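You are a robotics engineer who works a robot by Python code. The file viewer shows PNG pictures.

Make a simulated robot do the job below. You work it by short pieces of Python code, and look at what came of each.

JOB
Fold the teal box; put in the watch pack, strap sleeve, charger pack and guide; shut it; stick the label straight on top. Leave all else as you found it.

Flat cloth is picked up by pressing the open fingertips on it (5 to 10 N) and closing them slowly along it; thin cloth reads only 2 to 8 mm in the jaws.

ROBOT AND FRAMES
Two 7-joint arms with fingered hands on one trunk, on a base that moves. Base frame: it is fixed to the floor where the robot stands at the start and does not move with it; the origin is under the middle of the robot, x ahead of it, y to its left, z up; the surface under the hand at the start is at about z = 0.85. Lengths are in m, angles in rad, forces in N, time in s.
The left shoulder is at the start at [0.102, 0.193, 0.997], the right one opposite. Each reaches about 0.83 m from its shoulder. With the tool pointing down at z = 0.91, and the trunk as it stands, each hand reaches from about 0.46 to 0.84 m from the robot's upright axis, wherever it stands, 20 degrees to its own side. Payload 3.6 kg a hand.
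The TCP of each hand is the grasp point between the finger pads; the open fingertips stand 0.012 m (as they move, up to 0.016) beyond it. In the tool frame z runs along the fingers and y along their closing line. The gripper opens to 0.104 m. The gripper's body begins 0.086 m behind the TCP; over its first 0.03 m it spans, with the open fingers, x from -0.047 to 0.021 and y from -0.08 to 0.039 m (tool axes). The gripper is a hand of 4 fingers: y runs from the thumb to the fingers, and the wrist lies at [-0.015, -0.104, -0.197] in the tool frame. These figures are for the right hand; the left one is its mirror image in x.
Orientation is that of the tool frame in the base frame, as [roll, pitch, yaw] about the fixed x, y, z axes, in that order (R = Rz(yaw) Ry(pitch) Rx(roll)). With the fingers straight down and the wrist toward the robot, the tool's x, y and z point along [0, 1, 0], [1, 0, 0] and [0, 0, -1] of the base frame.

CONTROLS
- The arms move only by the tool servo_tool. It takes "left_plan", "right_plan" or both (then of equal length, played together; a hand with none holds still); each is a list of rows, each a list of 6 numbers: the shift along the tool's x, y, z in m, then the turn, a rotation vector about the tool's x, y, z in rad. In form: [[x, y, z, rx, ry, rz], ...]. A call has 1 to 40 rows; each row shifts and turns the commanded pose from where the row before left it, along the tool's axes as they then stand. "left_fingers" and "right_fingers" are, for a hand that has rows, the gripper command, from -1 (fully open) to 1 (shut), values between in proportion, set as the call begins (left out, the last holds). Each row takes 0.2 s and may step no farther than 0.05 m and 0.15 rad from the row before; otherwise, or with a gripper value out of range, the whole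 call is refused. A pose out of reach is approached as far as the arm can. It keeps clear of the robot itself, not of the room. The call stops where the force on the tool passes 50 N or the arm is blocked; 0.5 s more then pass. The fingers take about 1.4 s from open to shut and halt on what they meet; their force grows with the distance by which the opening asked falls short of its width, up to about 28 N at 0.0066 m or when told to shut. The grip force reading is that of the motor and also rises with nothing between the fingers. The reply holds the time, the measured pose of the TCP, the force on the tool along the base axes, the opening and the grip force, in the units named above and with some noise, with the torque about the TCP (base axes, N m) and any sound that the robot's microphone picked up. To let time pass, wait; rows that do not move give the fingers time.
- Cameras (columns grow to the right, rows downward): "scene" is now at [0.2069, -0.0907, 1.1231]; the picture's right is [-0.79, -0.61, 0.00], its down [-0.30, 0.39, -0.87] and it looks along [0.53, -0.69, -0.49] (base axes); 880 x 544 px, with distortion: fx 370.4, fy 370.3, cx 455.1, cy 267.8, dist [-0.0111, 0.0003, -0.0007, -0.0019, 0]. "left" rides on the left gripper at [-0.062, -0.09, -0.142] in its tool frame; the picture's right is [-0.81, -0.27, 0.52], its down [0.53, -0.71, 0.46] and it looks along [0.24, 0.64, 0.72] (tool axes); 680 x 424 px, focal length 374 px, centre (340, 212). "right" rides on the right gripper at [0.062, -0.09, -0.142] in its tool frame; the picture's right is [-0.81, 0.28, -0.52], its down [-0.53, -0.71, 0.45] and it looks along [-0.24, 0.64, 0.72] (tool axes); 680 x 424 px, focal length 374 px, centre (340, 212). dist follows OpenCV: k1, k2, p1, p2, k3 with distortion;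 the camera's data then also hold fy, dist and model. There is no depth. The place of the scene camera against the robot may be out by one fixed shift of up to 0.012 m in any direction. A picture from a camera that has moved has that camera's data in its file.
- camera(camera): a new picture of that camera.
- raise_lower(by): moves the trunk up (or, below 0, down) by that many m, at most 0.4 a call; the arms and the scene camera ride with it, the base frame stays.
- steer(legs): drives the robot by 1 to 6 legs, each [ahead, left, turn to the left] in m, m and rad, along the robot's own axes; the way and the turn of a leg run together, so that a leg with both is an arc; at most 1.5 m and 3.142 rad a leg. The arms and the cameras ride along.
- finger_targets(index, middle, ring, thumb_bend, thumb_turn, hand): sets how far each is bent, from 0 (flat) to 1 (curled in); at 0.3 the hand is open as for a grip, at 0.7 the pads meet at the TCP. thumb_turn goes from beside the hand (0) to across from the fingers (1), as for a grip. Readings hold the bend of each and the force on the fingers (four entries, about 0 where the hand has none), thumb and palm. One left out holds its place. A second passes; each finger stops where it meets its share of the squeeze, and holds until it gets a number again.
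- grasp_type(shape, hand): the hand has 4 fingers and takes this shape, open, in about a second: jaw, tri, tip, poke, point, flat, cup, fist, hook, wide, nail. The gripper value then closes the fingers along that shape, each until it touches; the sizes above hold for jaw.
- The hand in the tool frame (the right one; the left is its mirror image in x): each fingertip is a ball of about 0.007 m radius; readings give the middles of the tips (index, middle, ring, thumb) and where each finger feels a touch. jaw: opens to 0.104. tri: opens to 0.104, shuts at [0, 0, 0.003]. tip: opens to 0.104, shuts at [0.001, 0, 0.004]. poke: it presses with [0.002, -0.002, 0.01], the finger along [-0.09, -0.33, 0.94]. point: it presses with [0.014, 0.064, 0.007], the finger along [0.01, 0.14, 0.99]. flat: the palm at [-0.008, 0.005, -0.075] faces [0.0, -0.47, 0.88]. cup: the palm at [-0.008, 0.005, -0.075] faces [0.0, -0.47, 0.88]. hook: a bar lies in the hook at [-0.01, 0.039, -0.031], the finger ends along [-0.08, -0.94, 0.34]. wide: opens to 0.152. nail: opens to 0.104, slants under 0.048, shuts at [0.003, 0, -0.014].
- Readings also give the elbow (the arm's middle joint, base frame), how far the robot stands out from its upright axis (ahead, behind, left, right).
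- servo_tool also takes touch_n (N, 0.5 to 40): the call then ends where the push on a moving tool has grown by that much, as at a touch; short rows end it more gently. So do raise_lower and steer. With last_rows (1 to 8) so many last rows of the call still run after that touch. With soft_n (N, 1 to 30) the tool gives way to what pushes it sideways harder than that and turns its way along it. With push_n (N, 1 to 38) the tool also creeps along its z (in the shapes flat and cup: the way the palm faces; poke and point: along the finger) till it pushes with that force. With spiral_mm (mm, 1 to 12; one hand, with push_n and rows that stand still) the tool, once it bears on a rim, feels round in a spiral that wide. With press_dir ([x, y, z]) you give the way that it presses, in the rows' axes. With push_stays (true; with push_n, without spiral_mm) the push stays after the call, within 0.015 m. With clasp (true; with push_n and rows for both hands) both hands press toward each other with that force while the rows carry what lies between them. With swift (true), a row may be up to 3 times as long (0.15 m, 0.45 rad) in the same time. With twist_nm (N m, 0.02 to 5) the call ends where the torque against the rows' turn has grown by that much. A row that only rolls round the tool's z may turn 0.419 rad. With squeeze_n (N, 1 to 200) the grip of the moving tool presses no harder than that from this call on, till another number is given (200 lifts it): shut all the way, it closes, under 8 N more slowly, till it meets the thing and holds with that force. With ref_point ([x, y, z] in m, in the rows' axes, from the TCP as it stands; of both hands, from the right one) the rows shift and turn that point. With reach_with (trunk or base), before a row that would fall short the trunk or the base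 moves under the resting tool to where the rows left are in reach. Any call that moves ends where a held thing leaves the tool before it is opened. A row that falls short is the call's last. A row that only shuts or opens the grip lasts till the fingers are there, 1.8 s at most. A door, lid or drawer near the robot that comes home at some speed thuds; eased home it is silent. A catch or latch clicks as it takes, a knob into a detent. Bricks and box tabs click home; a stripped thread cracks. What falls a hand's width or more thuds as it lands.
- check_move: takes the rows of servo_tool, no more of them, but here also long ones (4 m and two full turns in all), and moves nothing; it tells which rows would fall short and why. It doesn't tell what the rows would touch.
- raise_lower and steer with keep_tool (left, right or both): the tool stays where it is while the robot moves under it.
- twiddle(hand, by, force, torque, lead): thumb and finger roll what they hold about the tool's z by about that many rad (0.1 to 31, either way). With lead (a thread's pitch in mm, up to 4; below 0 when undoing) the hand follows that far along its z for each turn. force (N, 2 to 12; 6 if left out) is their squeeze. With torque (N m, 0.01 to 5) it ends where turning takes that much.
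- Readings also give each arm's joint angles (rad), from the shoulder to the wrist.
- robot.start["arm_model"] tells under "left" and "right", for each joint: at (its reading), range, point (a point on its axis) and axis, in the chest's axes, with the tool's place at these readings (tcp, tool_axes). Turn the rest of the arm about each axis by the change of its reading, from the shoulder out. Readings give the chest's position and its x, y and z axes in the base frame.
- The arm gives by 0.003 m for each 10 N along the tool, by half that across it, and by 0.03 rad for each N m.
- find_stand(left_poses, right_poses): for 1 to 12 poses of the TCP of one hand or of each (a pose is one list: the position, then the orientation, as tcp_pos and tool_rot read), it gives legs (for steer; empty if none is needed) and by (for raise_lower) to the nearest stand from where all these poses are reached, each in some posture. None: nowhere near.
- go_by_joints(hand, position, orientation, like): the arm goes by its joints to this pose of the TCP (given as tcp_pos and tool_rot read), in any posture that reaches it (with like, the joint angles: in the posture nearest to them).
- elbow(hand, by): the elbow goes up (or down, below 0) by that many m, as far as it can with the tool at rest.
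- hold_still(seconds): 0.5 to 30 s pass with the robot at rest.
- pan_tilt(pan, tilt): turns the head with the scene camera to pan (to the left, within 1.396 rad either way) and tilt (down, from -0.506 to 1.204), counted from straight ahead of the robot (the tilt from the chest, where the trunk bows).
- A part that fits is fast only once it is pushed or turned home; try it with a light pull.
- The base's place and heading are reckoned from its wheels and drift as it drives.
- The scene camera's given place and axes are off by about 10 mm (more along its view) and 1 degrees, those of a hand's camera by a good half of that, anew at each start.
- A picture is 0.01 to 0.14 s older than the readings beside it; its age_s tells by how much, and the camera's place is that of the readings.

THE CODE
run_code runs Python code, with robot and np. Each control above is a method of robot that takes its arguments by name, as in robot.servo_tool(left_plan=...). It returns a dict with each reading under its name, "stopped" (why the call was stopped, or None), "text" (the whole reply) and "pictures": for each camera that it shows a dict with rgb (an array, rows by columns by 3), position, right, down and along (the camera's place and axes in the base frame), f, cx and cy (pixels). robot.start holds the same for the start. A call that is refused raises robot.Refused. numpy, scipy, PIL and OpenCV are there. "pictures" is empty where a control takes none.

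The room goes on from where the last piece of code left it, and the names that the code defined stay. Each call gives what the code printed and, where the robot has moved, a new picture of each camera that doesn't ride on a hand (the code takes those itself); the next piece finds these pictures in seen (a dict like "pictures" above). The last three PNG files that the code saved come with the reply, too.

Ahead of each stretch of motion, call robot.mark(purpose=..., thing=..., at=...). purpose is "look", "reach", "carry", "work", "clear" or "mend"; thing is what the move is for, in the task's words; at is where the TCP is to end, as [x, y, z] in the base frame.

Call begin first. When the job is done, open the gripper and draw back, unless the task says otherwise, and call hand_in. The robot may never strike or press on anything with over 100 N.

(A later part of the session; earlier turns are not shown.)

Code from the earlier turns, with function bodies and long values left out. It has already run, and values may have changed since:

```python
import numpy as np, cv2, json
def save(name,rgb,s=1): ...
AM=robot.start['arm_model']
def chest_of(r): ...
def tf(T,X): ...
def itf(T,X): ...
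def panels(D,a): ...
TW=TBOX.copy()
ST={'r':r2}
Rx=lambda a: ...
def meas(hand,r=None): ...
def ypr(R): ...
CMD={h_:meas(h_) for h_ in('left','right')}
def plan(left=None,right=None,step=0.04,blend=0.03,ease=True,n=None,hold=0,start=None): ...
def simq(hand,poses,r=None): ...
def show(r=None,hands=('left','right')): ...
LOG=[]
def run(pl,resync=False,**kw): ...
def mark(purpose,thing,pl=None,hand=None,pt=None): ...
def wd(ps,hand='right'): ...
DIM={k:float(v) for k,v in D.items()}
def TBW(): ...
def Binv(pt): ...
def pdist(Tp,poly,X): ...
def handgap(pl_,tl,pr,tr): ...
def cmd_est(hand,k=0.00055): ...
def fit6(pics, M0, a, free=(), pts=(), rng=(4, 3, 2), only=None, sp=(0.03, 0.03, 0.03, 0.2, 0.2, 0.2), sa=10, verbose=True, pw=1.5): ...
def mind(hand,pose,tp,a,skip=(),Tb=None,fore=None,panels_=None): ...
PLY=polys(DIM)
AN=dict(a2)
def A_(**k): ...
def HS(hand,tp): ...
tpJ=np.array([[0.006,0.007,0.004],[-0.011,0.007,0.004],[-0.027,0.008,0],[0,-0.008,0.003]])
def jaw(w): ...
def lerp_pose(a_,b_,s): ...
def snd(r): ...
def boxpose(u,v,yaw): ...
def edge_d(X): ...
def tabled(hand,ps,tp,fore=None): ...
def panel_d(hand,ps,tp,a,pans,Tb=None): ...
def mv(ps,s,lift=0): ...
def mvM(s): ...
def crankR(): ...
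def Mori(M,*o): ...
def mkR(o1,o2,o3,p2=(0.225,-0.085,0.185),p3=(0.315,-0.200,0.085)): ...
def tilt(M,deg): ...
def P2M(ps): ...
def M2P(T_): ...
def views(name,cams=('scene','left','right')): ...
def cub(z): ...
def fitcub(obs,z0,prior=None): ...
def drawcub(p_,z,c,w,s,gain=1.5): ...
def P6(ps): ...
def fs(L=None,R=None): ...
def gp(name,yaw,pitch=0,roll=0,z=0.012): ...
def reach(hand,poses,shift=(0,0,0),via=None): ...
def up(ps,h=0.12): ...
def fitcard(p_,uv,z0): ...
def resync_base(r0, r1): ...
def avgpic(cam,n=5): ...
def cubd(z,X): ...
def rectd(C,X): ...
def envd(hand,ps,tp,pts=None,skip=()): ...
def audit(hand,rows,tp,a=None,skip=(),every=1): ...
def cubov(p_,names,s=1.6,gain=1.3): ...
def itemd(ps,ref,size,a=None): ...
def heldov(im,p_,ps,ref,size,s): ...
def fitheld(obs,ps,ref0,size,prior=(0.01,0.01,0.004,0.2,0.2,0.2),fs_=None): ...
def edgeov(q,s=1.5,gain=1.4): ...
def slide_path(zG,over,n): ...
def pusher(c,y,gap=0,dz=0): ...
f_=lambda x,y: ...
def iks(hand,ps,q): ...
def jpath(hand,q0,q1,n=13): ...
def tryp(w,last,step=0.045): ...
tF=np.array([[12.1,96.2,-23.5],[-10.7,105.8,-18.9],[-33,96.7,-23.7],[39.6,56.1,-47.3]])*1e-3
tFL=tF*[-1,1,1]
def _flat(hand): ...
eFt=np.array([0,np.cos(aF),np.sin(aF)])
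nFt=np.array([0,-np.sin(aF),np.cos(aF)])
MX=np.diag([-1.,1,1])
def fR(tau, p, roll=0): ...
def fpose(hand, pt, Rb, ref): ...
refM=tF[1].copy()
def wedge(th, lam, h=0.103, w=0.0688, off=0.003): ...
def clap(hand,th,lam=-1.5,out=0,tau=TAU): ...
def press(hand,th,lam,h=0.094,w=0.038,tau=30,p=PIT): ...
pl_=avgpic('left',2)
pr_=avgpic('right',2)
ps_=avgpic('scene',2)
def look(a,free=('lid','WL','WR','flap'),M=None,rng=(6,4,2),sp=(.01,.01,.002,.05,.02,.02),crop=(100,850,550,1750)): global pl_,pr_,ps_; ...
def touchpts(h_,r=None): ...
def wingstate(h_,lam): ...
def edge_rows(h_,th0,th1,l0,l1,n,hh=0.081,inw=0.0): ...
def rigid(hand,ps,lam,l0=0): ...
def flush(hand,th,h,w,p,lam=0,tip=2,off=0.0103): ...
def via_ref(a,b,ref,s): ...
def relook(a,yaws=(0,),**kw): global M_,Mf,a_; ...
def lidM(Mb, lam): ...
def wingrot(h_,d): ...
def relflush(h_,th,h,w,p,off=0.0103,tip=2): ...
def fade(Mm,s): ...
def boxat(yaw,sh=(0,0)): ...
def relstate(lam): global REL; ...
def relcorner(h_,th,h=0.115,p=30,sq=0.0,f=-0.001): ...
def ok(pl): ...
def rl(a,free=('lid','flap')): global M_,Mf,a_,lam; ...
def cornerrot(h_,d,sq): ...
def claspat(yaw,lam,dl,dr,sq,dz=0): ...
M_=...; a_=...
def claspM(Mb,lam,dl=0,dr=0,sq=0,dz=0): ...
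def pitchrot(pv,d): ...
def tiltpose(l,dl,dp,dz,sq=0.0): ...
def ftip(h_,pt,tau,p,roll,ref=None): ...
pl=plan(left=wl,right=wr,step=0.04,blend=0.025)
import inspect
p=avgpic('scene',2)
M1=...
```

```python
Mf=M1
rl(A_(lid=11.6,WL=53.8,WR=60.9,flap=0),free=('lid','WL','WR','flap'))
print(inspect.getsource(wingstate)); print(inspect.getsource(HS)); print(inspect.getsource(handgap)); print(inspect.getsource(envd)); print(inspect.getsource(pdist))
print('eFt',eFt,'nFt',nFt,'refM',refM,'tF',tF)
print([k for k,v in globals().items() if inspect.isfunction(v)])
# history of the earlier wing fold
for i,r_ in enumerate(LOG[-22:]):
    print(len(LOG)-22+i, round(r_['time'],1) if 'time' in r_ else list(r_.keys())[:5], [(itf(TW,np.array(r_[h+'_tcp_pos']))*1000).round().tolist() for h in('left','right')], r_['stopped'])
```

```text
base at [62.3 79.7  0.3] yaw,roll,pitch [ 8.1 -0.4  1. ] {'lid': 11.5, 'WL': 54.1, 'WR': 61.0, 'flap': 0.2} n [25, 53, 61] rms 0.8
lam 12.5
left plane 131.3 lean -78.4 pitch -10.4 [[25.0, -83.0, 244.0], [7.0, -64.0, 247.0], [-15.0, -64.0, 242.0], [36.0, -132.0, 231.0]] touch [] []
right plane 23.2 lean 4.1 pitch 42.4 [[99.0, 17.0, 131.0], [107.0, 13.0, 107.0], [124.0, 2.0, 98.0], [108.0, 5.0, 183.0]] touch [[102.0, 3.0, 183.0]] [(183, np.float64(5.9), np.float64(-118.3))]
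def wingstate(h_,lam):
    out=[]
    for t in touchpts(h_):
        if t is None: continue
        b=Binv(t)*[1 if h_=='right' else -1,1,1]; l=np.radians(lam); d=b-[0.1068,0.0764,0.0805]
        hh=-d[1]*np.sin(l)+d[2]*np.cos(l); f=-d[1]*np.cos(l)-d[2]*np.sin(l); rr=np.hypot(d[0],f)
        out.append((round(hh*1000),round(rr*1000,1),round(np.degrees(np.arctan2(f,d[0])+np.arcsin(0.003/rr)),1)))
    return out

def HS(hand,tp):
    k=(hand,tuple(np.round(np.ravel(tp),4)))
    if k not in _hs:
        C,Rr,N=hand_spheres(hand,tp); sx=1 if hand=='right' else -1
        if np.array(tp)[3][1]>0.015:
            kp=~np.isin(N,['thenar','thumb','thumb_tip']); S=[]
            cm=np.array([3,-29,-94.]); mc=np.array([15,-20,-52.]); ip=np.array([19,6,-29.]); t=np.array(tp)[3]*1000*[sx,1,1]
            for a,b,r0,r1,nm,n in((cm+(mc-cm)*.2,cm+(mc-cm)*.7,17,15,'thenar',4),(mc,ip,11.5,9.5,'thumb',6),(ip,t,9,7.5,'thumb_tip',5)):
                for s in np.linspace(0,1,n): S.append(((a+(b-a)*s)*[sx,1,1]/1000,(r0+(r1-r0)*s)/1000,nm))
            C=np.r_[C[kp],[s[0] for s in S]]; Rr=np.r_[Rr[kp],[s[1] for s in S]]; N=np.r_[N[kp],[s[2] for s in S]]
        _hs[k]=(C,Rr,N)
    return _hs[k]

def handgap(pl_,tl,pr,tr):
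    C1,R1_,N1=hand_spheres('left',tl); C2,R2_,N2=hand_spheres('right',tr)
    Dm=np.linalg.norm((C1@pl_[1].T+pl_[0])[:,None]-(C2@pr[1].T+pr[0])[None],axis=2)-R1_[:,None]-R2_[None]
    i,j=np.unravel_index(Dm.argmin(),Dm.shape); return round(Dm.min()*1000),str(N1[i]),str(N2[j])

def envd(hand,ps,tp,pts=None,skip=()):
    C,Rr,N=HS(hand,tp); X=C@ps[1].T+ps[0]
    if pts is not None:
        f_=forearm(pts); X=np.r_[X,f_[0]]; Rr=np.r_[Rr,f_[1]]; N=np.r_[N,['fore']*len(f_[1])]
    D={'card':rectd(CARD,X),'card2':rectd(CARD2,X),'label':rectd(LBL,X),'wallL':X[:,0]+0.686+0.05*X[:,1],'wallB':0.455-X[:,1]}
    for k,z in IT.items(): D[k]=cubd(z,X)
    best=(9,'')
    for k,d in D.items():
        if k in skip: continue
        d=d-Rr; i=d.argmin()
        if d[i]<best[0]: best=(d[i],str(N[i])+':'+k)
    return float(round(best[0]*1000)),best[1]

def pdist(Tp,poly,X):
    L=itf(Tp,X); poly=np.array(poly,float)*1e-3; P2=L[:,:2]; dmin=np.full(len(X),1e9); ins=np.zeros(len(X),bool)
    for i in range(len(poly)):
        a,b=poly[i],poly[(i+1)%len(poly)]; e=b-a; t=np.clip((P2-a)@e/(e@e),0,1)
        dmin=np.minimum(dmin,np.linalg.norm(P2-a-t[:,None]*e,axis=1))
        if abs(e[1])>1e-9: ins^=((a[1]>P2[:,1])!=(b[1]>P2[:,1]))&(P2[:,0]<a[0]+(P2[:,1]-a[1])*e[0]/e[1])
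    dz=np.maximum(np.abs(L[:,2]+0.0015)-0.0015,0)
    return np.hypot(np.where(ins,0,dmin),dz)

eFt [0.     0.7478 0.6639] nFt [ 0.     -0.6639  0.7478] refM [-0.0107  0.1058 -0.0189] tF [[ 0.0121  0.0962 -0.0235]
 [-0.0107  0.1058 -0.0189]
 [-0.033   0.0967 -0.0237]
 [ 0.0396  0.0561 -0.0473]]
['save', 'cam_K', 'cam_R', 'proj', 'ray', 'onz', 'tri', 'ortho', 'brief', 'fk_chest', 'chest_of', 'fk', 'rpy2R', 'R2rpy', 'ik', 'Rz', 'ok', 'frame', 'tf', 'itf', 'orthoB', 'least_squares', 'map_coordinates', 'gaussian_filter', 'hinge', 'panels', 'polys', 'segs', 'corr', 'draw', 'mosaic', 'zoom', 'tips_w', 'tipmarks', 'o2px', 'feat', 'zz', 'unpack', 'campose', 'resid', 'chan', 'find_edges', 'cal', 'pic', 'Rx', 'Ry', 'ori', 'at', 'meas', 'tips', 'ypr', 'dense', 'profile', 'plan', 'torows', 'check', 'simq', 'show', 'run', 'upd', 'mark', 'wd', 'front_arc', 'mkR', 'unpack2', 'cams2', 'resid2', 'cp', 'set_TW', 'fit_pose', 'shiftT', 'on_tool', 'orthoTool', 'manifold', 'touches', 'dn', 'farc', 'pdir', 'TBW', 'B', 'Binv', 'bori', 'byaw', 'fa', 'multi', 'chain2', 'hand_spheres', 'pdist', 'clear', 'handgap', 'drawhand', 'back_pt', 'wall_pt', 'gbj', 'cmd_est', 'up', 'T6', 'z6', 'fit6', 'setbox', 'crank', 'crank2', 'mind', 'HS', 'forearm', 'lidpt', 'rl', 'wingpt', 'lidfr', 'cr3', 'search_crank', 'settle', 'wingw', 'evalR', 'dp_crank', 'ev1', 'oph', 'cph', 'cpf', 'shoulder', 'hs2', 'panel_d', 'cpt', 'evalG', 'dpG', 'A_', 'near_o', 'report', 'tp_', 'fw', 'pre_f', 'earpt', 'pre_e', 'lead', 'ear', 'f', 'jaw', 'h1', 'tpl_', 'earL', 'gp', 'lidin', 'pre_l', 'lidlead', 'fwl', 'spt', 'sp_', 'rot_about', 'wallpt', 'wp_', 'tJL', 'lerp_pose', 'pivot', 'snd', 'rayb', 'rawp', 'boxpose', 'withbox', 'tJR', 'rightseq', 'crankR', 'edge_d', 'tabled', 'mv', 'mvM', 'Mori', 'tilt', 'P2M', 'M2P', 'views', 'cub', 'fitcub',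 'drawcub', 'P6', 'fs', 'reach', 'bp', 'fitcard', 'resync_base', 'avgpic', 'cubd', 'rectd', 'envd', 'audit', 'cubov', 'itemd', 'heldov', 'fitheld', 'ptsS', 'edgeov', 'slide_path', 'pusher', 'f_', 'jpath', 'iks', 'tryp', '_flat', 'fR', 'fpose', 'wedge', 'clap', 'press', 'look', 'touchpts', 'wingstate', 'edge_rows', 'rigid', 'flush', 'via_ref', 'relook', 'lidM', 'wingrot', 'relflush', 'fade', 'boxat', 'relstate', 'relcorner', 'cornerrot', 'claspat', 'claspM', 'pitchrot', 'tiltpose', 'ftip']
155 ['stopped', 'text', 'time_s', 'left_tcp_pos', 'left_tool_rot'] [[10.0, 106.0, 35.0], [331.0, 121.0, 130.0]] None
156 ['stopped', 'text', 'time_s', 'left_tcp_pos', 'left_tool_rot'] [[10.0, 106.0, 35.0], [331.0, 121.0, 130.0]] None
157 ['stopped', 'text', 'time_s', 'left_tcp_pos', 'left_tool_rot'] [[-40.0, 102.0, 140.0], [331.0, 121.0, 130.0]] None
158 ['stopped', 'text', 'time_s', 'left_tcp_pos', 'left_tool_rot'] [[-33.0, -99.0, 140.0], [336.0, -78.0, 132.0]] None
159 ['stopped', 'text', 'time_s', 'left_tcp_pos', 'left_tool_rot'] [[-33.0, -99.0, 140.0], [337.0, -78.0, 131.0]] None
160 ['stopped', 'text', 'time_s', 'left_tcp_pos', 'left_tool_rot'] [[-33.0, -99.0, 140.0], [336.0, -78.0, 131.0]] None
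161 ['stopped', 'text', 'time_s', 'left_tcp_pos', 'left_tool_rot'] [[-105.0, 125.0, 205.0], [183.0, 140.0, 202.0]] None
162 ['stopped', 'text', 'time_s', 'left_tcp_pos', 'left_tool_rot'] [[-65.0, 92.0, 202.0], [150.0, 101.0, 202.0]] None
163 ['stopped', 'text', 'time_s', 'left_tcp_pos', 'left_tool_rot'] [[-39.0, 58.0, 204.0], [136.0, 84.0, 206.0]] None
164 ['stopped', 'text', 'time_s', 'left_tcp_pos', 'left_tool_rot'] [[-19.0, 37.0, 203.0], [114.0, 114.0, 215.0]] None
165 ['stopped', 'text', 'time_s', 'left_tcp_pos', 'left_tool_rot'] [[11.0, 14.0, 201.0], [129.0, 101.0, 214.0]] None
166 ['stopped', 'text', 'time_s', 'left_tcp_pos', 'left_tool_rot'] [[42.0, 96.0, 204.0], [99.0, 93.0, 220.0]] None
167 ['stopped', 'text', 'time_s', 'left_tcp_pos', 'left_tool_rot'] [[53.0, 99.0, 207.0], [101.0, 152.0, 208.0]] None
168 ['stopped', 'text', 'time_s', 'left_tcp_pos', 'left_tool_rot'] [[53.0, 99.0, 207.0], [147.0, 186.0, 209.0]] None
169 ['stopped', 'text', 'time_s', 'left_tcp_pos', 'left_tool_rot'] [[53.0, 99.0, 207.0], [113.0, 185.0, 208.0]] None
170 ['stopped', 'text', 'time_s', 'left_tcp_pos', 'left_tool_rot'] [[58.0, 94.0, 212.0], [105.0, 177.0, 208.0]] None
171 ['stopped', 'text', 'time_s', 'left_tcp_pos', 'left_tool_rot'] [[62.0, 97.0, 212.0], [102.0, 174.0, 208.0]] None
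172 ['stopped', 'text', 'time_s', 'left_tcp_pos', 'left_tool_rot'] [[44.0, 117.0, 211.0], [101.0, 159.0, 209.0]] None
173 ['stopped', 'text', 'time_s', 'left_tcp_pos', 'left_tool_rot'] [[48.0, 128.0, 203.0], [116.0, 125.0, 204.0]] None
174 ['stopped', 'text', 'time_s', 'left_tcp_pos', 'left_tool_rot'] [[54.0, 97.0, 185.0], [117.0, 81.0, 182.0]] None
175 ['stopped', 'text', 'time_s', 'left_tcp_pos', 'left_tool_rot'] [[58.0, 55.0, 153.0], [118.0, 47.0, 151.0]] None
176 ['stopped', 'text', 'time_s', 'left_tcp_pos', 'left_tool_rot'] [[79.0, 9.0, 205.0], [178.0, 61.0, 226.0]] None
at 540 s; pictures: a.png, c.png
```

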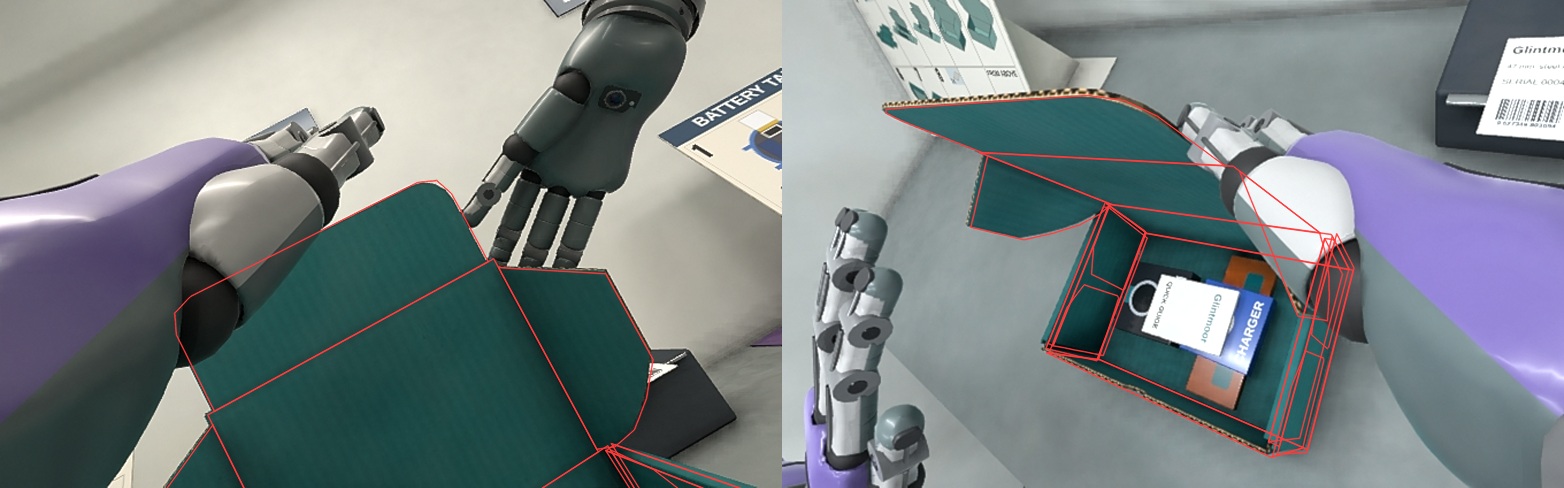

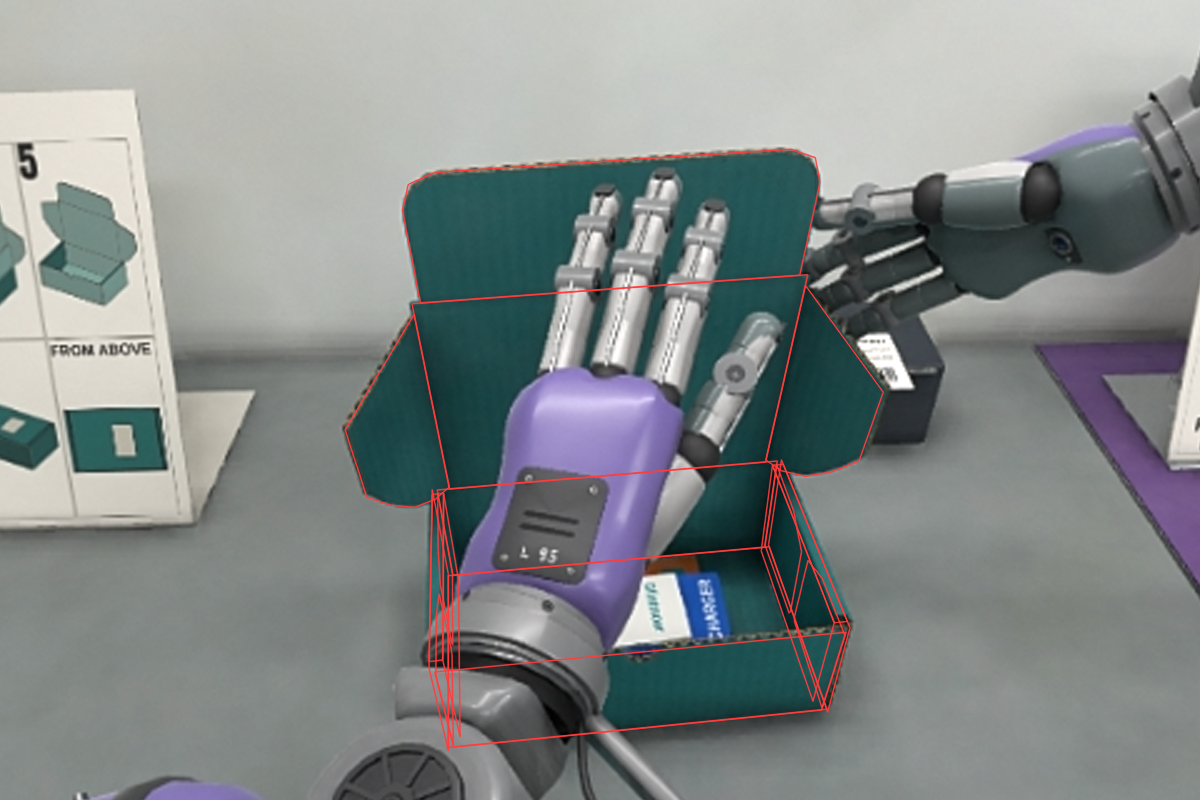

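```python
for i in range(161,177):
    r_=LOG[i]; print(i,np.round(r_['left_joint angles'],2),np.round(r_['right_joint angles'],2),(itf(TW,r_['left_elbow'])*1000).round(),(itf(TW,r_['right_elbow'])*1000).round())
print(robot.start['arm_model']['left']['range']); print(tpJ)
ch=chest_of(ST['r'])
```

```text
161 [ 1.1   0.63 -0.48  1.51  1.21 -0.68  1.25] [ 1.07  0.62 -0.39  1.5   1.23 -0.72  1.18] [-310. -313.  185.] [ 415. -280.  177.]
162 [ 1.01  0.63 -0.48  1.72  0.98 -0.69  1.49] [ 0.97  0.63 -0.4   1.71  1.04 -0.73  1.4 ] [-310. -331.  165.] [ 421. -298.  161.]
163 [ 0.92  0.61 -0.45  1.88  0.83 -0.75  1.63] [ 0.93  0.62 -0.39  1.8   0.96 -0.75  1.49] [-305. -347.  148.] [ 419. -304.  152.]
164 [ 0.86  0.58 -0.44  1.98  0.72 -0.8   1.7 ] [ 1.2   0.47 -0.49  1.73  0.7  -1.27  1.87] [-295. -356.  133.] [ 372. -239.  182.]
165 [ 0.82  0.51 -0.46  2.07  0.59 -0.86  1.77] [ 1.22  0.55 -0.46  1.65  1.   -1.22  1.59] [-277. -362.  120.] [ 397. -244.  196.]
166 [ 1.14  0.17 -0.7   1.82 -0.01 -1.45  2.38] [ 1.19  0.42 -0.55  1.88  0.47 -1.44  2.17] [-176. -267.  148.] [ 357. -241.  175.]
167 [ 1.16  0.08 -0.72  1.77 -0.13 -1.53  2.45] [ 1.24  0.42 -0.56  1.6   0.6  -1.1   1.9 ] [-147. -259.  150.] [ 358. -230.  190.]
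168 [ 1.16  0.08 -0.72  1.77 -0.13 -1.53  2.45] [ 1.78  0.24 -0.45  0.23  1.47 -1.25  0.35] [-146. -257.  150.] [ 300. -160.  333.]
169 [ 1.17  0.08 -0.72  1.77 -0.13 -1.54  2.45] [ 1.44  0.4  -0.55  1.1   1.18 -1.02  1.17] [-147. -260.  152.] [ 348. -198.  231.]
170 [ 1.17  0.06 -0.74  1.78 -0.16 -1.58  2.49] [ 1.53  0.35 -0.57  0.89  1.37 -1.11  0.88] [-140. -256.  150.] [ 335. -184.  259.]
171 [ 1.18  0.05 -0.74  1.76 -0.16 -1.58  2.49] [ 1.52  0.36 -0.57  0.92  1.36 -1.11  0.9 ] [-135. -257.  155.] [ 334. -187.  254.]
172 [ 1.19  0.12 -0.68  1.73 -0.02 -1.45  2.37] [ 1.35  0.47 -0.61  1.38  1.   -1.01  1.52] [-160. -253.  157.] [ 367. -217.  214.]
173 [ 1.18  0.26 -0.71  1.69  0.16 -1.08  2.17] [ 1.05  0.44 -0.53  1.82  0.28 -1.06  2.13] [-205. -263.  159.] [ 369. -268.  148.]
174 [ 0.95  0.23 -0.78  1.77 -0.49 -0.93  2.5 ] [ 0.73  0.43 -0.46  1.93 -0.12 -0.66  2.22] [-189. -318.  111.] [ 367. -345.   97.]
175 [ 0.74  0.22 -0.78  1.73 -1.05 -0.71  2.85] [ 0.47  0.22 -0.29  1.86 -0.46 -0.22  2.22] [-183. -372.   79.] [ 312. -416.   58.]
176 [ 1.09  0.47 -1.17  2.07 -0.8  -0.98  1.39] [ 2.35  0.59 -2.47  1.02  0.09  1.09  3.02] [-255. -305.  146.] [ 400. -199.  438.]
[[-1.15192, 2.96706], [-0.40143, 2.56563], [-2.56563, 2.56563], [0.03491, 2.51327], [-2.86234, 2.86234], [-2.00713, 2.00713], [-3.00197, 3.00197]]
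[[ 0.006  0.007  0.004]
 [-0.011  0.007  0.004]
 [-0.027  0.008  0.   ]
 [ 0.    -0.008  0.003]]
at 540 s; pictures: none, as the robot has not moved
```

```python
print(Mf.round(4))
def jgrip(h_,lam_,th,fi,eps,Mb=None):
    # th, fi: thumb tip and (mean) finger tip in the lid frame (mm), for the right side; eps: tool z tilts down the lid
    th=np.array(th,float)*1e-3; fi=np.array(fi,float)*1e-3; y=(fi-th)/np.linalg.norm(fi-th)
    z=np.array([-1.,0,0]); z-=y*(z@y); z/=np.linalg.norm(z); x=np.cross(y,z); e=np.radians(eps)
    sgn=np.sign(x[2]); z2=z*np.cos(e)-sgn*x*np.sin(e); R=np.c_[np.cross(y,z2),y,z2]
    w=np.linalg.norm(fi-th)-0.015; p_=th-R@jaw(w)[3]
    if h_=='left': p_=MX@p_; R=MX@R@MX
    L=lidM(Mf if Mb is None else Mb,lam_); return (tf(L,p_),L[:3,:3]@R),w
RG={h_:np.array(AM[h_]['range']) for h_ in('left','right')}
def marg(h_,q): return np.minimum(q-RG[h_][:,0],RG[h_][:,1]-q)
qn={'left':np.array([1.17,0.08,-0.72,1.77,-0.13,-1.54,2.45]),'right':np.array([1.19,0.42,-0.55,1.88,0.47,-1.44,2.17])}
for eps in(0,20,40):
  for dh in(-10,10,30):
    for h_,q0 in(('left',qn['left']),('right',qn['right']),('right',ST['r']['right_joint angles'])):
        q=np.array(q0); o=[]
        for l_ in(12,25,38,50):
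            ps,w=jgrip(h_,l_,(110,-50,95),(86,9,95+dh),eps); q,e,pts=iks(h_,ps,q); o.append((q.round(2),e))
        print(eps,dh,h_[0],o[0][0],o[-1][0],'err',round(max(x[1] for x in o)*1000,1),'wd',wd([jgrip(h_,l_,(110,-50,95),(86,9,95+dh),eps)[0] for l_ in(12,50)],h_))
```

```text
[[ 0.9899 -0.1415  0.      0.0623]
 [ 0.1415  0.9899  0.      0.0797]
 [ 0.      0.      1.      0.003 ]
 [ 0.      0.      0.      1.    ]]
0 -10 l [ 1.72  0.4  -2.05  0.52  0.63  1.2   2.56] [ 1.6   0.45 -1.9   0.62  0.61  1.3   1.79] err 0.1 wd [0.595 0.589]
0 -10 r [ 1.58  0.26 -0.39  0.13  2.06 -1.59 -0.31] [ 1.49  0.27 -0.34  0.13  2.15 -1.72 -1.03] err 51.6 wd [0.656 0.65 ]
0 -10 r [ 1.74  0.45 -2.03  0.47  0.5   1.37  2.64] [ 1.62  0.46 -1.93  0.47  0.53  1.51  1.92] err 43.7 wd [0.656 0.65 ]
0 10 l [ 1.64  0.39 -1.7   0.46  0.35  1.24  2.31] [ 1.51  0.48 -1.57  0.64  0.31  1.33  1.56] err 0.1 wd [0.597 0.588]
0 10 r [ 1.63  0.25 -0.38  0.04  2.12 -1.66 -0.66] [ 1.54  0.26 -0.26  0.04  2.09 -1.84 -1.37] err 54.0 wd [0.659 0.649]
0 10 r [ 1.65  0.26 -1.96  0.04  0.52  1.64  2.43] [ 1.56  0.27 -2.    0.04  0.65  1.82  1.71] err 51.6 wd [0.659 0.649]
0 30 l [ 1.55  0.4  -1.27  0.49  0.01  1.25  2.1 ] [ 1.38  0.46 -1.15  0.67 -0.05  1.38  1.39] err 0.1 wd [0.596 0.586]
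0 30 r [ 1.47  0.31 -0.33  0.4   2.2  -1.58 -0.79] [ 1.37  0.3  -0.21  0.4   2.18 -1.81 -1.48] err 51.6 wd [0.658 0.647]
0 30 r [ 1.67  0.33 -1.84  0.18  0.48  1.57  2.12] [ 1.57  0.33 -1.79  0.17  0.47  1.82  1.4 ] err 46.7 wd [0.658 0.647]
20 -10 l [ 1.42  0.49 -0.79  0.89  2.14 -1.02 -0.06] [ 1.05  0.52 -0.53  1.23  2.19 -0.84 -0.79] err 0.1 wd [0.567 0.524]
20 -10 r [ 1.71  0.26 -0.51  0.08  1.88 -1.51 -0.45] [ 1.57  0.27 -0.36  0.04  2.03 -1.55 -1.24] err 27.4 wd [0.63  0.588]
20 -10 r [ 1.86  0.43 -2.14  0.45  0.34  1.28  2.57] [ 1.6   0.29 -1.96  0.04  0.48  1.54  1.87] err 22.8 wd [0.63  0.588]
20 10 l [ 1.96  0.61 -2.11  1.04  0.58  0.78  2.02] [ 1.62  0.77 -1.74  1.27  0.62  0.79  1.08] err 0.2 wd [0.55  0.518]
20 10 r [ 1.71  0.26 -0.52  0.04  2.01 -1.49 -0.8 ] [ 1.54  0.28 -0.36  0.04  2.16 -1.63 -1.57] err 14.7 wd [0.614 0.581]
20 10 r [ 1.74  0.27 -2.01  0.04  0.36  1.48  2.31] [ 1.57  0.29 -1.86  0.04  0.5   1.62  1.54] err 14.8 wd [0.614 0.581]
20 30 l [ 1.66  0.72 -1.53  1.15  0.17  0.65  1.87] [ 1.25  0.73 -1.16  1.26  0.16  0.82  1.03] err 0.1 wd [0.535 0.519]
20 30 r [ 1.52  0.35 -0.47  0.42  2.14 -1.38 -0.94] [ 1.17  0.38 -0.25  0.73  2.28 -1.46 -1.61] err 0.2 wd [0.599 0.582]
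20 30 r [ 1.76  0.45 -1.85  0.42  0.34  1.29  1.95] [ 1.55  0.62 -1.63  0.73  0.4   1.35  1.1 ] err 0.2 wd [0.599 0.582]
40 -10 l [ 1.51  0.58 -0.93  1.13  1.81 -0.93  0.16] [ 1.07  0.73 -0.78  1.59  1.76 -0.38 -0.39] err 0.2 wd [0.539 0.461]
40 -10 r [ 1.65  0.35 -0.62  0.49  1.72 -1.35 -0.32] [ 1.05  0.54 -0.36  1.25  1.87 -0.96 -0.77] err 0.1 wd [0.596 0.521]
40 -10 r [ 1.98  0.4  -2.22  0.49  0.14  1.14  2.53] [ 1.75  0.85 -1.78  1.25  0.26  0.61  1.54] err 0.1 wd [0.596 0.521]
40 10 l [ 1.58  0.75 -1.22  1.36  2.02 -0.51 -0.08] [ 0.87  0.65 -0.58  1.64  2.08 -0.34 -1.1 ] err 0.0 wd [0.503 0.453]
40 10 r [ 1.45  0.52 -0.65  0.93  1.88 -1.09 -0.44] [ 0.93  0.53 -0.3   1.31  2.1  -0.89 -1.23] err 0.1 wd [0.562 0.512]
40 10 r [ 2.02  0.63 -2.06  0.93  0.14  0.8   2.16] [ 1.5   0.89 -1.48  1.31  0.33  0.66  1.1 ] err 0.1 wd [0.562 0.512]
40 30 l [ 1.83  0.84 -1.71  1.51  0.47  0.16  1.46] [ 0.92  0.74 -0.81  1.6   0.18  0.4   0.66] err 0.0 wd [0.476 0.461]
40 30 r [ 1.33  0.63 -0.67  1.14  2.08 -0.84 -0.71] [ 0.86  0.47 -0.23  1.27  2.33 -0.96 -1.69] err 0.0 wd [0.536 0.518]
40 30 r [ 1.88  0.78 -1.79  1.14  0.17  0.63  1.78] [ 1.28  0.85 -1.24  1.27  0.34  0.82  0.78] err 0.0 wd [0.536 0.518]
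at 540 s; pictures: none, as the robot has not moved
```

```python
for h_ in CMD: CMD[h_]=meas(h_)
aS=A_(lid=12,WL=54,WR=61,flap=0)
def Eflap(l_,f_,r=72.2): l,p=np.radians([l_,l_+f_]); return np.array([0,76.4-149.5*np.sin(l)-r*np.sin(p),80.5+149.5*np.cos(l)+r*np.cos(p)])*1e-3
Pm=panels(DIM,a_); print('edge by fit',(Binv(tf(M_@Pm['flap'],[[0,0.37615,0]])[0])*1000).round(1),'nominal',(Eflap(12,0)*1000).round(1))
RbP=Rx(np.radians(22))@fR(15,0,90)
refE=refM-0.026*eFt+0.009*nFt
def pressL(E): return fpose('left',E,RbP,refE)
E0=Eflap(12.3,0)+[0,0,-0.001]
hov=pressL(E0+[0,-0.002,0.009])
def wingJ(h_,w_,lam_=12,off=0,r=50,hh=95,eps=40,dh=15,x90=None):
    w=np.radians(w_); d=9.0+off
    th=np.array([106.8+r*np.cos(w)+d*np.sin(w),-(r*np.sin(w)-d*np.cos(w)),hh])
    return jgrip(h_,lam_,th,th+[-25,60,dh],eps)
sbR,wJ=wingJ('right',61,off=45); print('w',wJ)
p0=CMD['right']; outR=(p0[0]+TBW()[:3,:3]@np.array([0.03,0.012,0]),p0[1])
pl=plan(left=[(CMD['left'][0]+[0,0.02,0.022],lerp_pose(CMD['left'],hov,.4)[1]),hov],right=[outR,sbR],step=0.03)
ok(pl)
for h_,tp_0 in(('left',tFL),('right',tF)):
    print(h_,[mind(h_,ps,tp_0,aS) for ps in pl[h_]])
print('jaw',mind('right',sbR,jaw(.104),aS),mind('right',sbR,jaw(wJ),aS),envd('right',sbR,jaw(.104)),envd('right',sbR,tF))
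print([ (q.round(2),round(e*1000)) for q,e,_ in simq('right',pl['right'])][::3])
print(ypr(sbR[1]),sbR[0])
```

```text
edge by fit [ -2.1  29.4 296.5] nominal [  0.   30.3 297.4]
w 0.051708320320631676
right hand would fall short: row 12 (row 12: the arm is stretched; short by 0.006 m and 0.052 rad; the last pose is in reach with the trunk moved by -0.05 m; with reach_with the robot looks for a place from which the rows are in reach)
left [(np.float64(62.6), 'ring_tip:flap'), (np.float64(59.6), 'ring_tip:flap'), (np.float64(55.5), 'ring_tip:flap'), (np.float64(50.9), 'ring_tip:flap'), (np.float64(44.9), 'ring_tip:flap'), (np.float64(38.0), 'ring_tip:flap'), (np.float64(31.0), 'ring_tip:flap'), (np.float64(24.6), 'ring_tip:flap'), (np.float64(19.1), 'ring_tip:flap'), (np.float64(15.4), 'ring_tip:flap'), (np.float64(11.4), 'index_tip:flap'), (np.float64(8.8), 'index_tip:flap'), (np.float64(7.4), 'index_tip:flap')]
right [(np.float64(3.8), 'index_tip:lid'), (np.float64(18.5), 'index_tip:WR'), (np.float64(31.7), 'index_tip:WR'), (np.float64(37.7), 'thumb_tip:flap'), (np.float64(41.6), 'thumb_tip:flap'), (np.float64(45.3), 'thumb_tip:flap'), (np.float64(49.0), 'thumb_tip:flap'), (np.float64(52.4), 'thumb_tip:flap'), (np.float64(55.7), 'thumb_tip:flap'), (np.float64(58.7), 'thumb_tip:flap'), (np.float64(61.6), 'thumb_tip:flap'), (np.float64(63.5), 'thumb_tip:flap'), (np.float64(64.3), 'thumb_tip:flap')]
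jaw (np.float64(40.6), 'thumb_tip:WR') (np.float64(42.7), 'thumb_tip:WR') (126.0, 'ring_tip:label') (147.0, 'ring_tip:label')
[(array([ 2.35,  0.57, -2.51,  0.98,  0.13,  1.12,  2.99]), 0), (array([ 2.23,  0.56, -2.44,  0.78,  0.15,  1.16,  2.81]), 0), (array([ 2.14,  0.56, -2.33,  0.68,  0.18,  1.11,  2.54]), 0), (array([ 2.  ,  0.5 , -2.2 ,  0.47,  0.24,  1.15,  2.27]), 0), (array([ 1.91,  0.44, -2.14,  0.3 ,  0.31,  1.21,  2.09]), 5)]
[51.  30.  35.6] [0.2188 0.1703 0.1857]
at 540 s; pictures: scene
```

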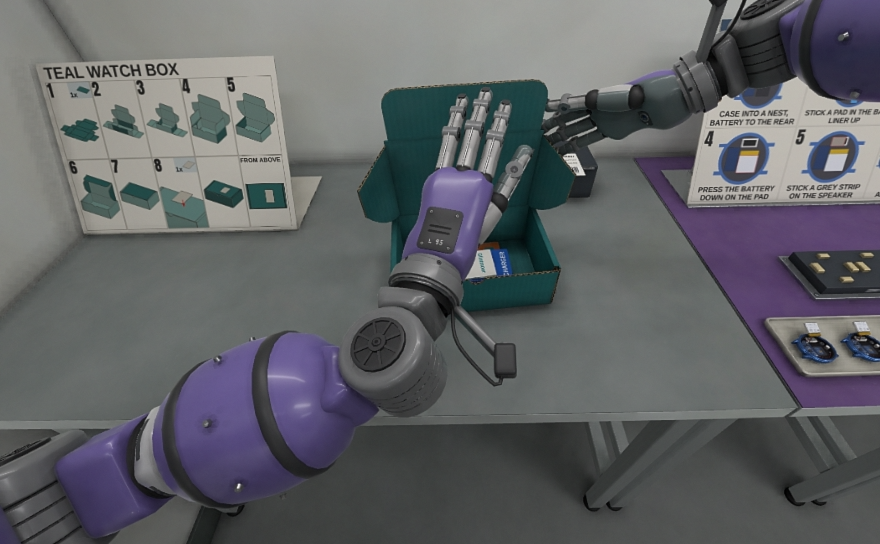

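```python
sbR,wJ=wingJ('right',61,off=24,eps=44,dh=20); print(wd([sbR]))
pl=plan(left=[(CMD['left'][0]+[0,0.02,0.022],lerp_pose(CMD['left'],hov,.4)[1]),hov],right=[outR,sbR],step=0.03)
print([mind('right',ps,tF,aS) for ps in pl['right']][::2], mind('right',sbR,jaw(.104),A_(lid=0,WL=54,WR=61,flap=0)))
if ok(pl):
    mark('mend','the lid flap of the teal box',pl,'left')
    r=run(pl); show(r); snd(r)
    rl(A_(lid=11.6,WL=54,WR=61,flap=0),free=('lid','WL','WR','flap'))
```

```text
[0.574]
[(np.float64(3.9), 'index_tip:lid'), (np.float64(29.4), 'index_tip:WR'), (np.float64(33.4), 'thumb_tip:flap'), (np.float64(35.3), 'thumb_tip:flap'), (np.float64(36.3), 'thumb_tip:flap'), (np.float64(36.4), 'thumb_tip:flap'), (np.float64(36.0), 'thumb_tip:flap')] (np.float64(16.8), 'index_tip:WR')
every row is in reach
t 543.2 stopped: None {"left joints allow a turn about the tool's z of": [1.92, -2.618], "right joints allow a turn about the tool's z of": [0.698, -0.175]}
  left tcp [ 60.2  97.5 221. ] cmd err [0.4 1.5 1.5] ypr [-6.  63.1  5.2] F [-0.8  0.5  0.3] gap 0.096 ff [0.1, 0.1, 0.0, 0.1, 0.1, 0.0] bend [0.0, 0.0, 0.0, 0.7, 0.0]
     tips [[82.7, 116.6, 315.6], [61.3, 128.6, 324.3], [38.8, 123.2, 321.3], [104.6, 77.0, 289.5]] elbow [-225. -266.  168.] q [ 1.24  0.36 -1.13  1.79 -0.73 -1.    1.32]
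  right tcp [200.  158.6 186.7] cmd err [-2.   1.6  0.6] ypr [50.5 32.4 29.4] F [-0.6 -0.2 -0.4] gap 0.0 ff [0.0, 0.1, 0.1, 0.1, 0.0, 0.1] bend [0.0, 0.0, 0.0, 0.71, 0.0]
     tips [[164.0, 222.0, 256.6], [168.6, 244.4, 245.0], [187.2, 251.5, 234.0], [181.5, 171.5, 267.7]] elbow [ 409. -193.  350.] q [ 1.96  0.65 -1.94  0.8   0.1   0.86  2.  ]
base at [62.7 82.4 -1.4] yaw,roll,pitch [ 8.2 -0.   2. ] {'lid': 7.1, 'WL': 54.2, 'WR': 57.4, 'flap': 1.8} n [16, 47, 56] rms 1.11
lam 9.1
left plane 177.8 lean -77.0 pitch -12.6 [[25.0, -8.0, 239.0], [5.0, 8.0, 246.0], [-18.0, 6.0, 243.0], [41.0, -54.0, 220.0]] touch [] []
right plane 23.6 lean -51.2 pitch 14.1 [[120.0, 75.0, 166.0], [128.0, 94.0, 152.0], [147.0, 96.0, 140.0], [130.0, 24.0, 186.0]] touch [] []
at 543 s; pictures: scene, a.png, c.png
```

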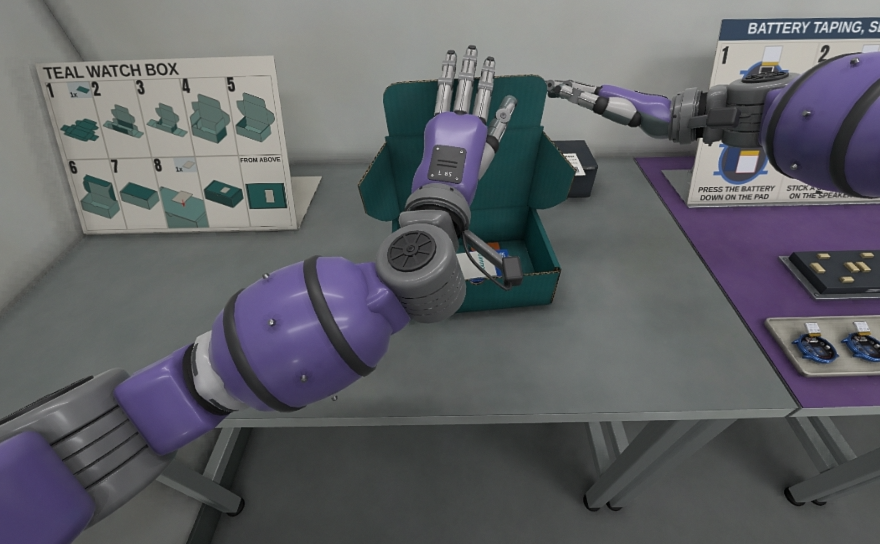

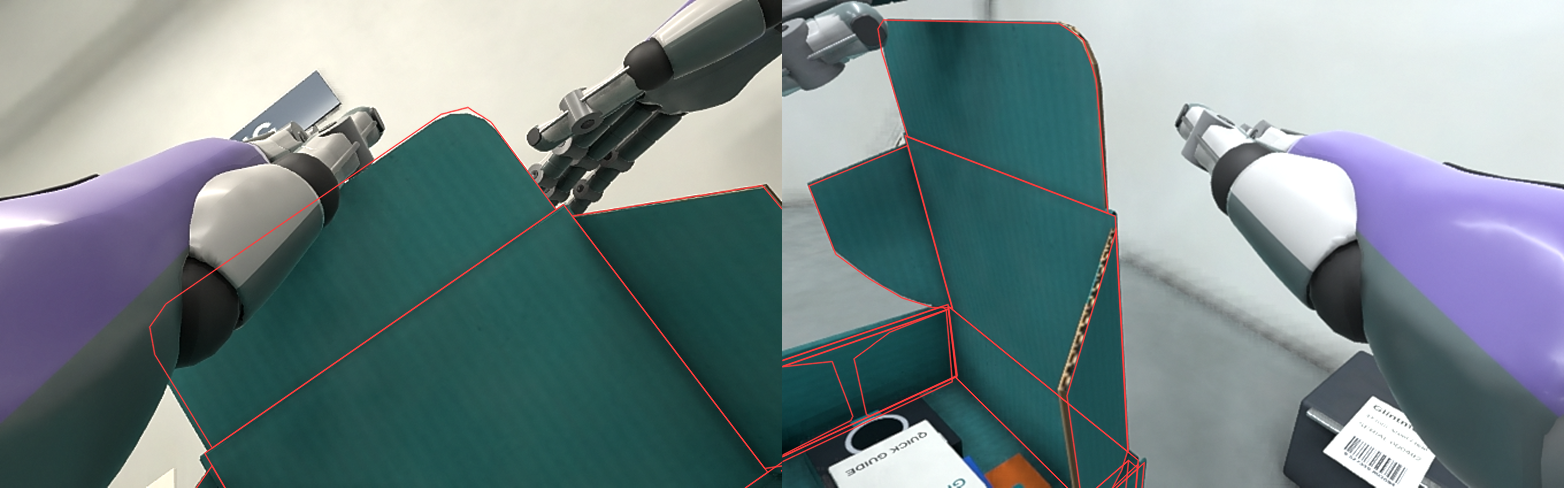

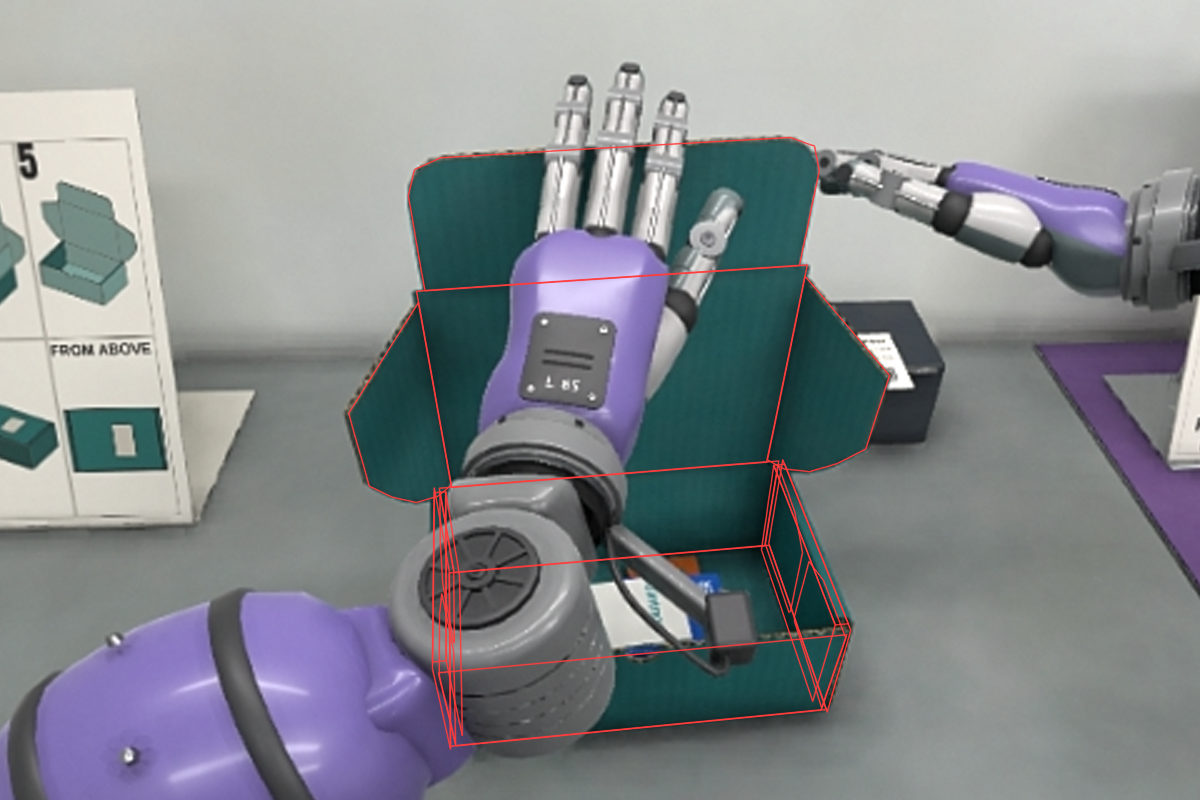

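```python
Pm=panels(DIM,a_); Ef=Binv(tf(M_@Pm['flap'],[[0,0.37615,0]])[0]); print('edge by fit',(Ef*1000).round(1),'nominal',(Eflap(9,1.8)*1000).round(1))
CMD['left']=meas('left')
Ef[0]=0
pl=plan(left=[pressL(Ef+[0,0.001,0.009]),pressL(Ef+[0,0.001,0.003]),pressL(Ef+[0,0.001,-0.008])],step=0.008,blend=0.004)
mark('reach','the lid flap of the teal box',pl,'left')
r=run(pl,touch_n=2.5); show(r,('left',)); snd(r)
ps=meas('left'); print('ref at',(Binv(ps[0]+ps[1]@(MX@refE))*1000).round(1),[None if t is None else (Binv(t)*1000).round(1) for t in touchpts('left')])
```

```text
edge by fit [ -0.2  39.  298.1] nominal [  0.   39.5 299.1]
t 545.1 stopped: stopped in row 5 (left hand): the force on the tool changed by as much as was asked; the commanded pose now lies on the row's line, as far along as the tool got {'left_touch': [[-0.0119, 0.0884, -0.0245], None, [0.0324, 0.0798, -0.032], None], "left joints allow a turn about the tool's z of": [1.92, -2.618], 'stopped in row 5 (left hand)': "the force on the tool changed by as much as was asked; the commanded pose now lies on the row's line, as far along as the tool got"}
  left tcp [ 58.5 110.2 209.7] cmd err [0. 0. 0.] ypr [-5.4 63.2  5.7] F [ 0.2 -0.7  2.7] gap 0.096 ff [0.6, 0.0, 2.4, 0.1, 0.0, 0.0] bend [0.0, 0.0, 0.0, 0.7, 0.0]
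     tips [[81.7, 129.2, 305.5], [60.2, 140.9, 313.1], [37.9, 134.7, 312.3], [103.6, 89.9, 277.8]] elbow [-221. -263.  167.] q [ 1.23  0.34 -1.12  1.72 -0.76 -0.96  1.34]
ref at [ -0.1  38.3 295.4] [array([ 24.1,  40.7, 298. ]), None, array([-21.6,  40.9, 298.1]), None]
at 545 s; pictures: scene
```

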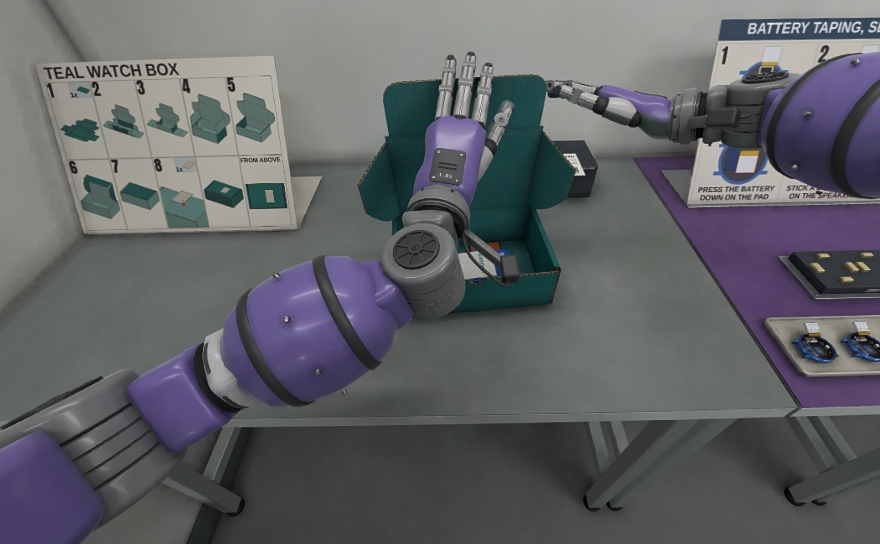

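```python
CMD['left']=cmd_est('left')
pl=plan(left=[pressL(np.array([0,0.030,0.2895])),pressL(np.array([0,0.021,0.282])),pressL(np.array([0,0.0125,0.2735]))],step=0.006,blend=0.004)
mark('work','the lid flap of the teal box',pl,'left')
r=run(pl,touch_n=20); show(r,('left',)); snd(r)
print([None if t is None else (Binv(t)*1000).round(1) for t in touchpts('left')])
rl(A_(lid=4,WL=54,WR=58,flap=40),free=('lid','WL','WR','flap'))
```

```text
t 547.1 stopped: None {'left_touch': [[-0.0121, 0.0948, -0.0261], [0.0112, 0.0904, -0.0301], [0.0328, 0.0855, -0.0347], None], "left joints allow a turn about the tool's z of": [2.094, -1.745]}
  left tcp [ 62.   82.3 197. ] cmd err [-0.3 -1.9  9.1] ypr [-5.6 63.8  5.6] F [-0.3 -2.9 12.6] gap 0.0 ff [5.1, 4.3, 3.0, 0.0, 0.1, 0.1] bend [0.0, 0.0, 0.0, 0.7, 0.0]
     tips [[85.2, 97.9, 296.8], [64.3, 110.1, 303.5], [40.9, 103.8, 300.8], [106.9, 61.1, 265.0]] elbow [-224. -281.  151.] q [ 1.16  0.35 -1.14  1.79 -0.83 -0.99  1.35]
[array([ 24.5,  12.8, 291.9]), array([  0.5,  13. , 292. ]), array([-22.1,  12.1, 291.8]), None]
base at [62.2 76.5  3.5] yaw,roll,pitch [ 7.3 -0.2  0.8] {'lid': -1.3, 'WL': 49.5, 'WR': 47.5, 'flap': 43.7} n [13, 29, 18] rms 0.8
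lam -0.5
left plane 180.5 lean -66.6 pitch -22.6 [[26.0, -60.0, 216.0], [6.0, -45.0, 223.0], [-18.0, -49.0, 220.0], [42.0, -99.0, 184.0]] touch [[26.0, -59.0, 211.0], [2.0, -60.0, 211.0], [-21.0, -61.0, 211.0]] [(211, np.float64(145.1), np.float64(157.0)), (211, np.float64(123.6), np.float64(152.6)), (211, np.float64(105.1), np.float64(146.3))]
right plane 29.2 lean -59.8 pitch 7.6 [[118.0, 51.0, 177.0], [125.0, 73.0, 165.0], [145.0, 78.0, 154.0], [128.0, -1.0, 187.0]] touch [] []
at 547 s; pictures: scene, a.png, c.png
```

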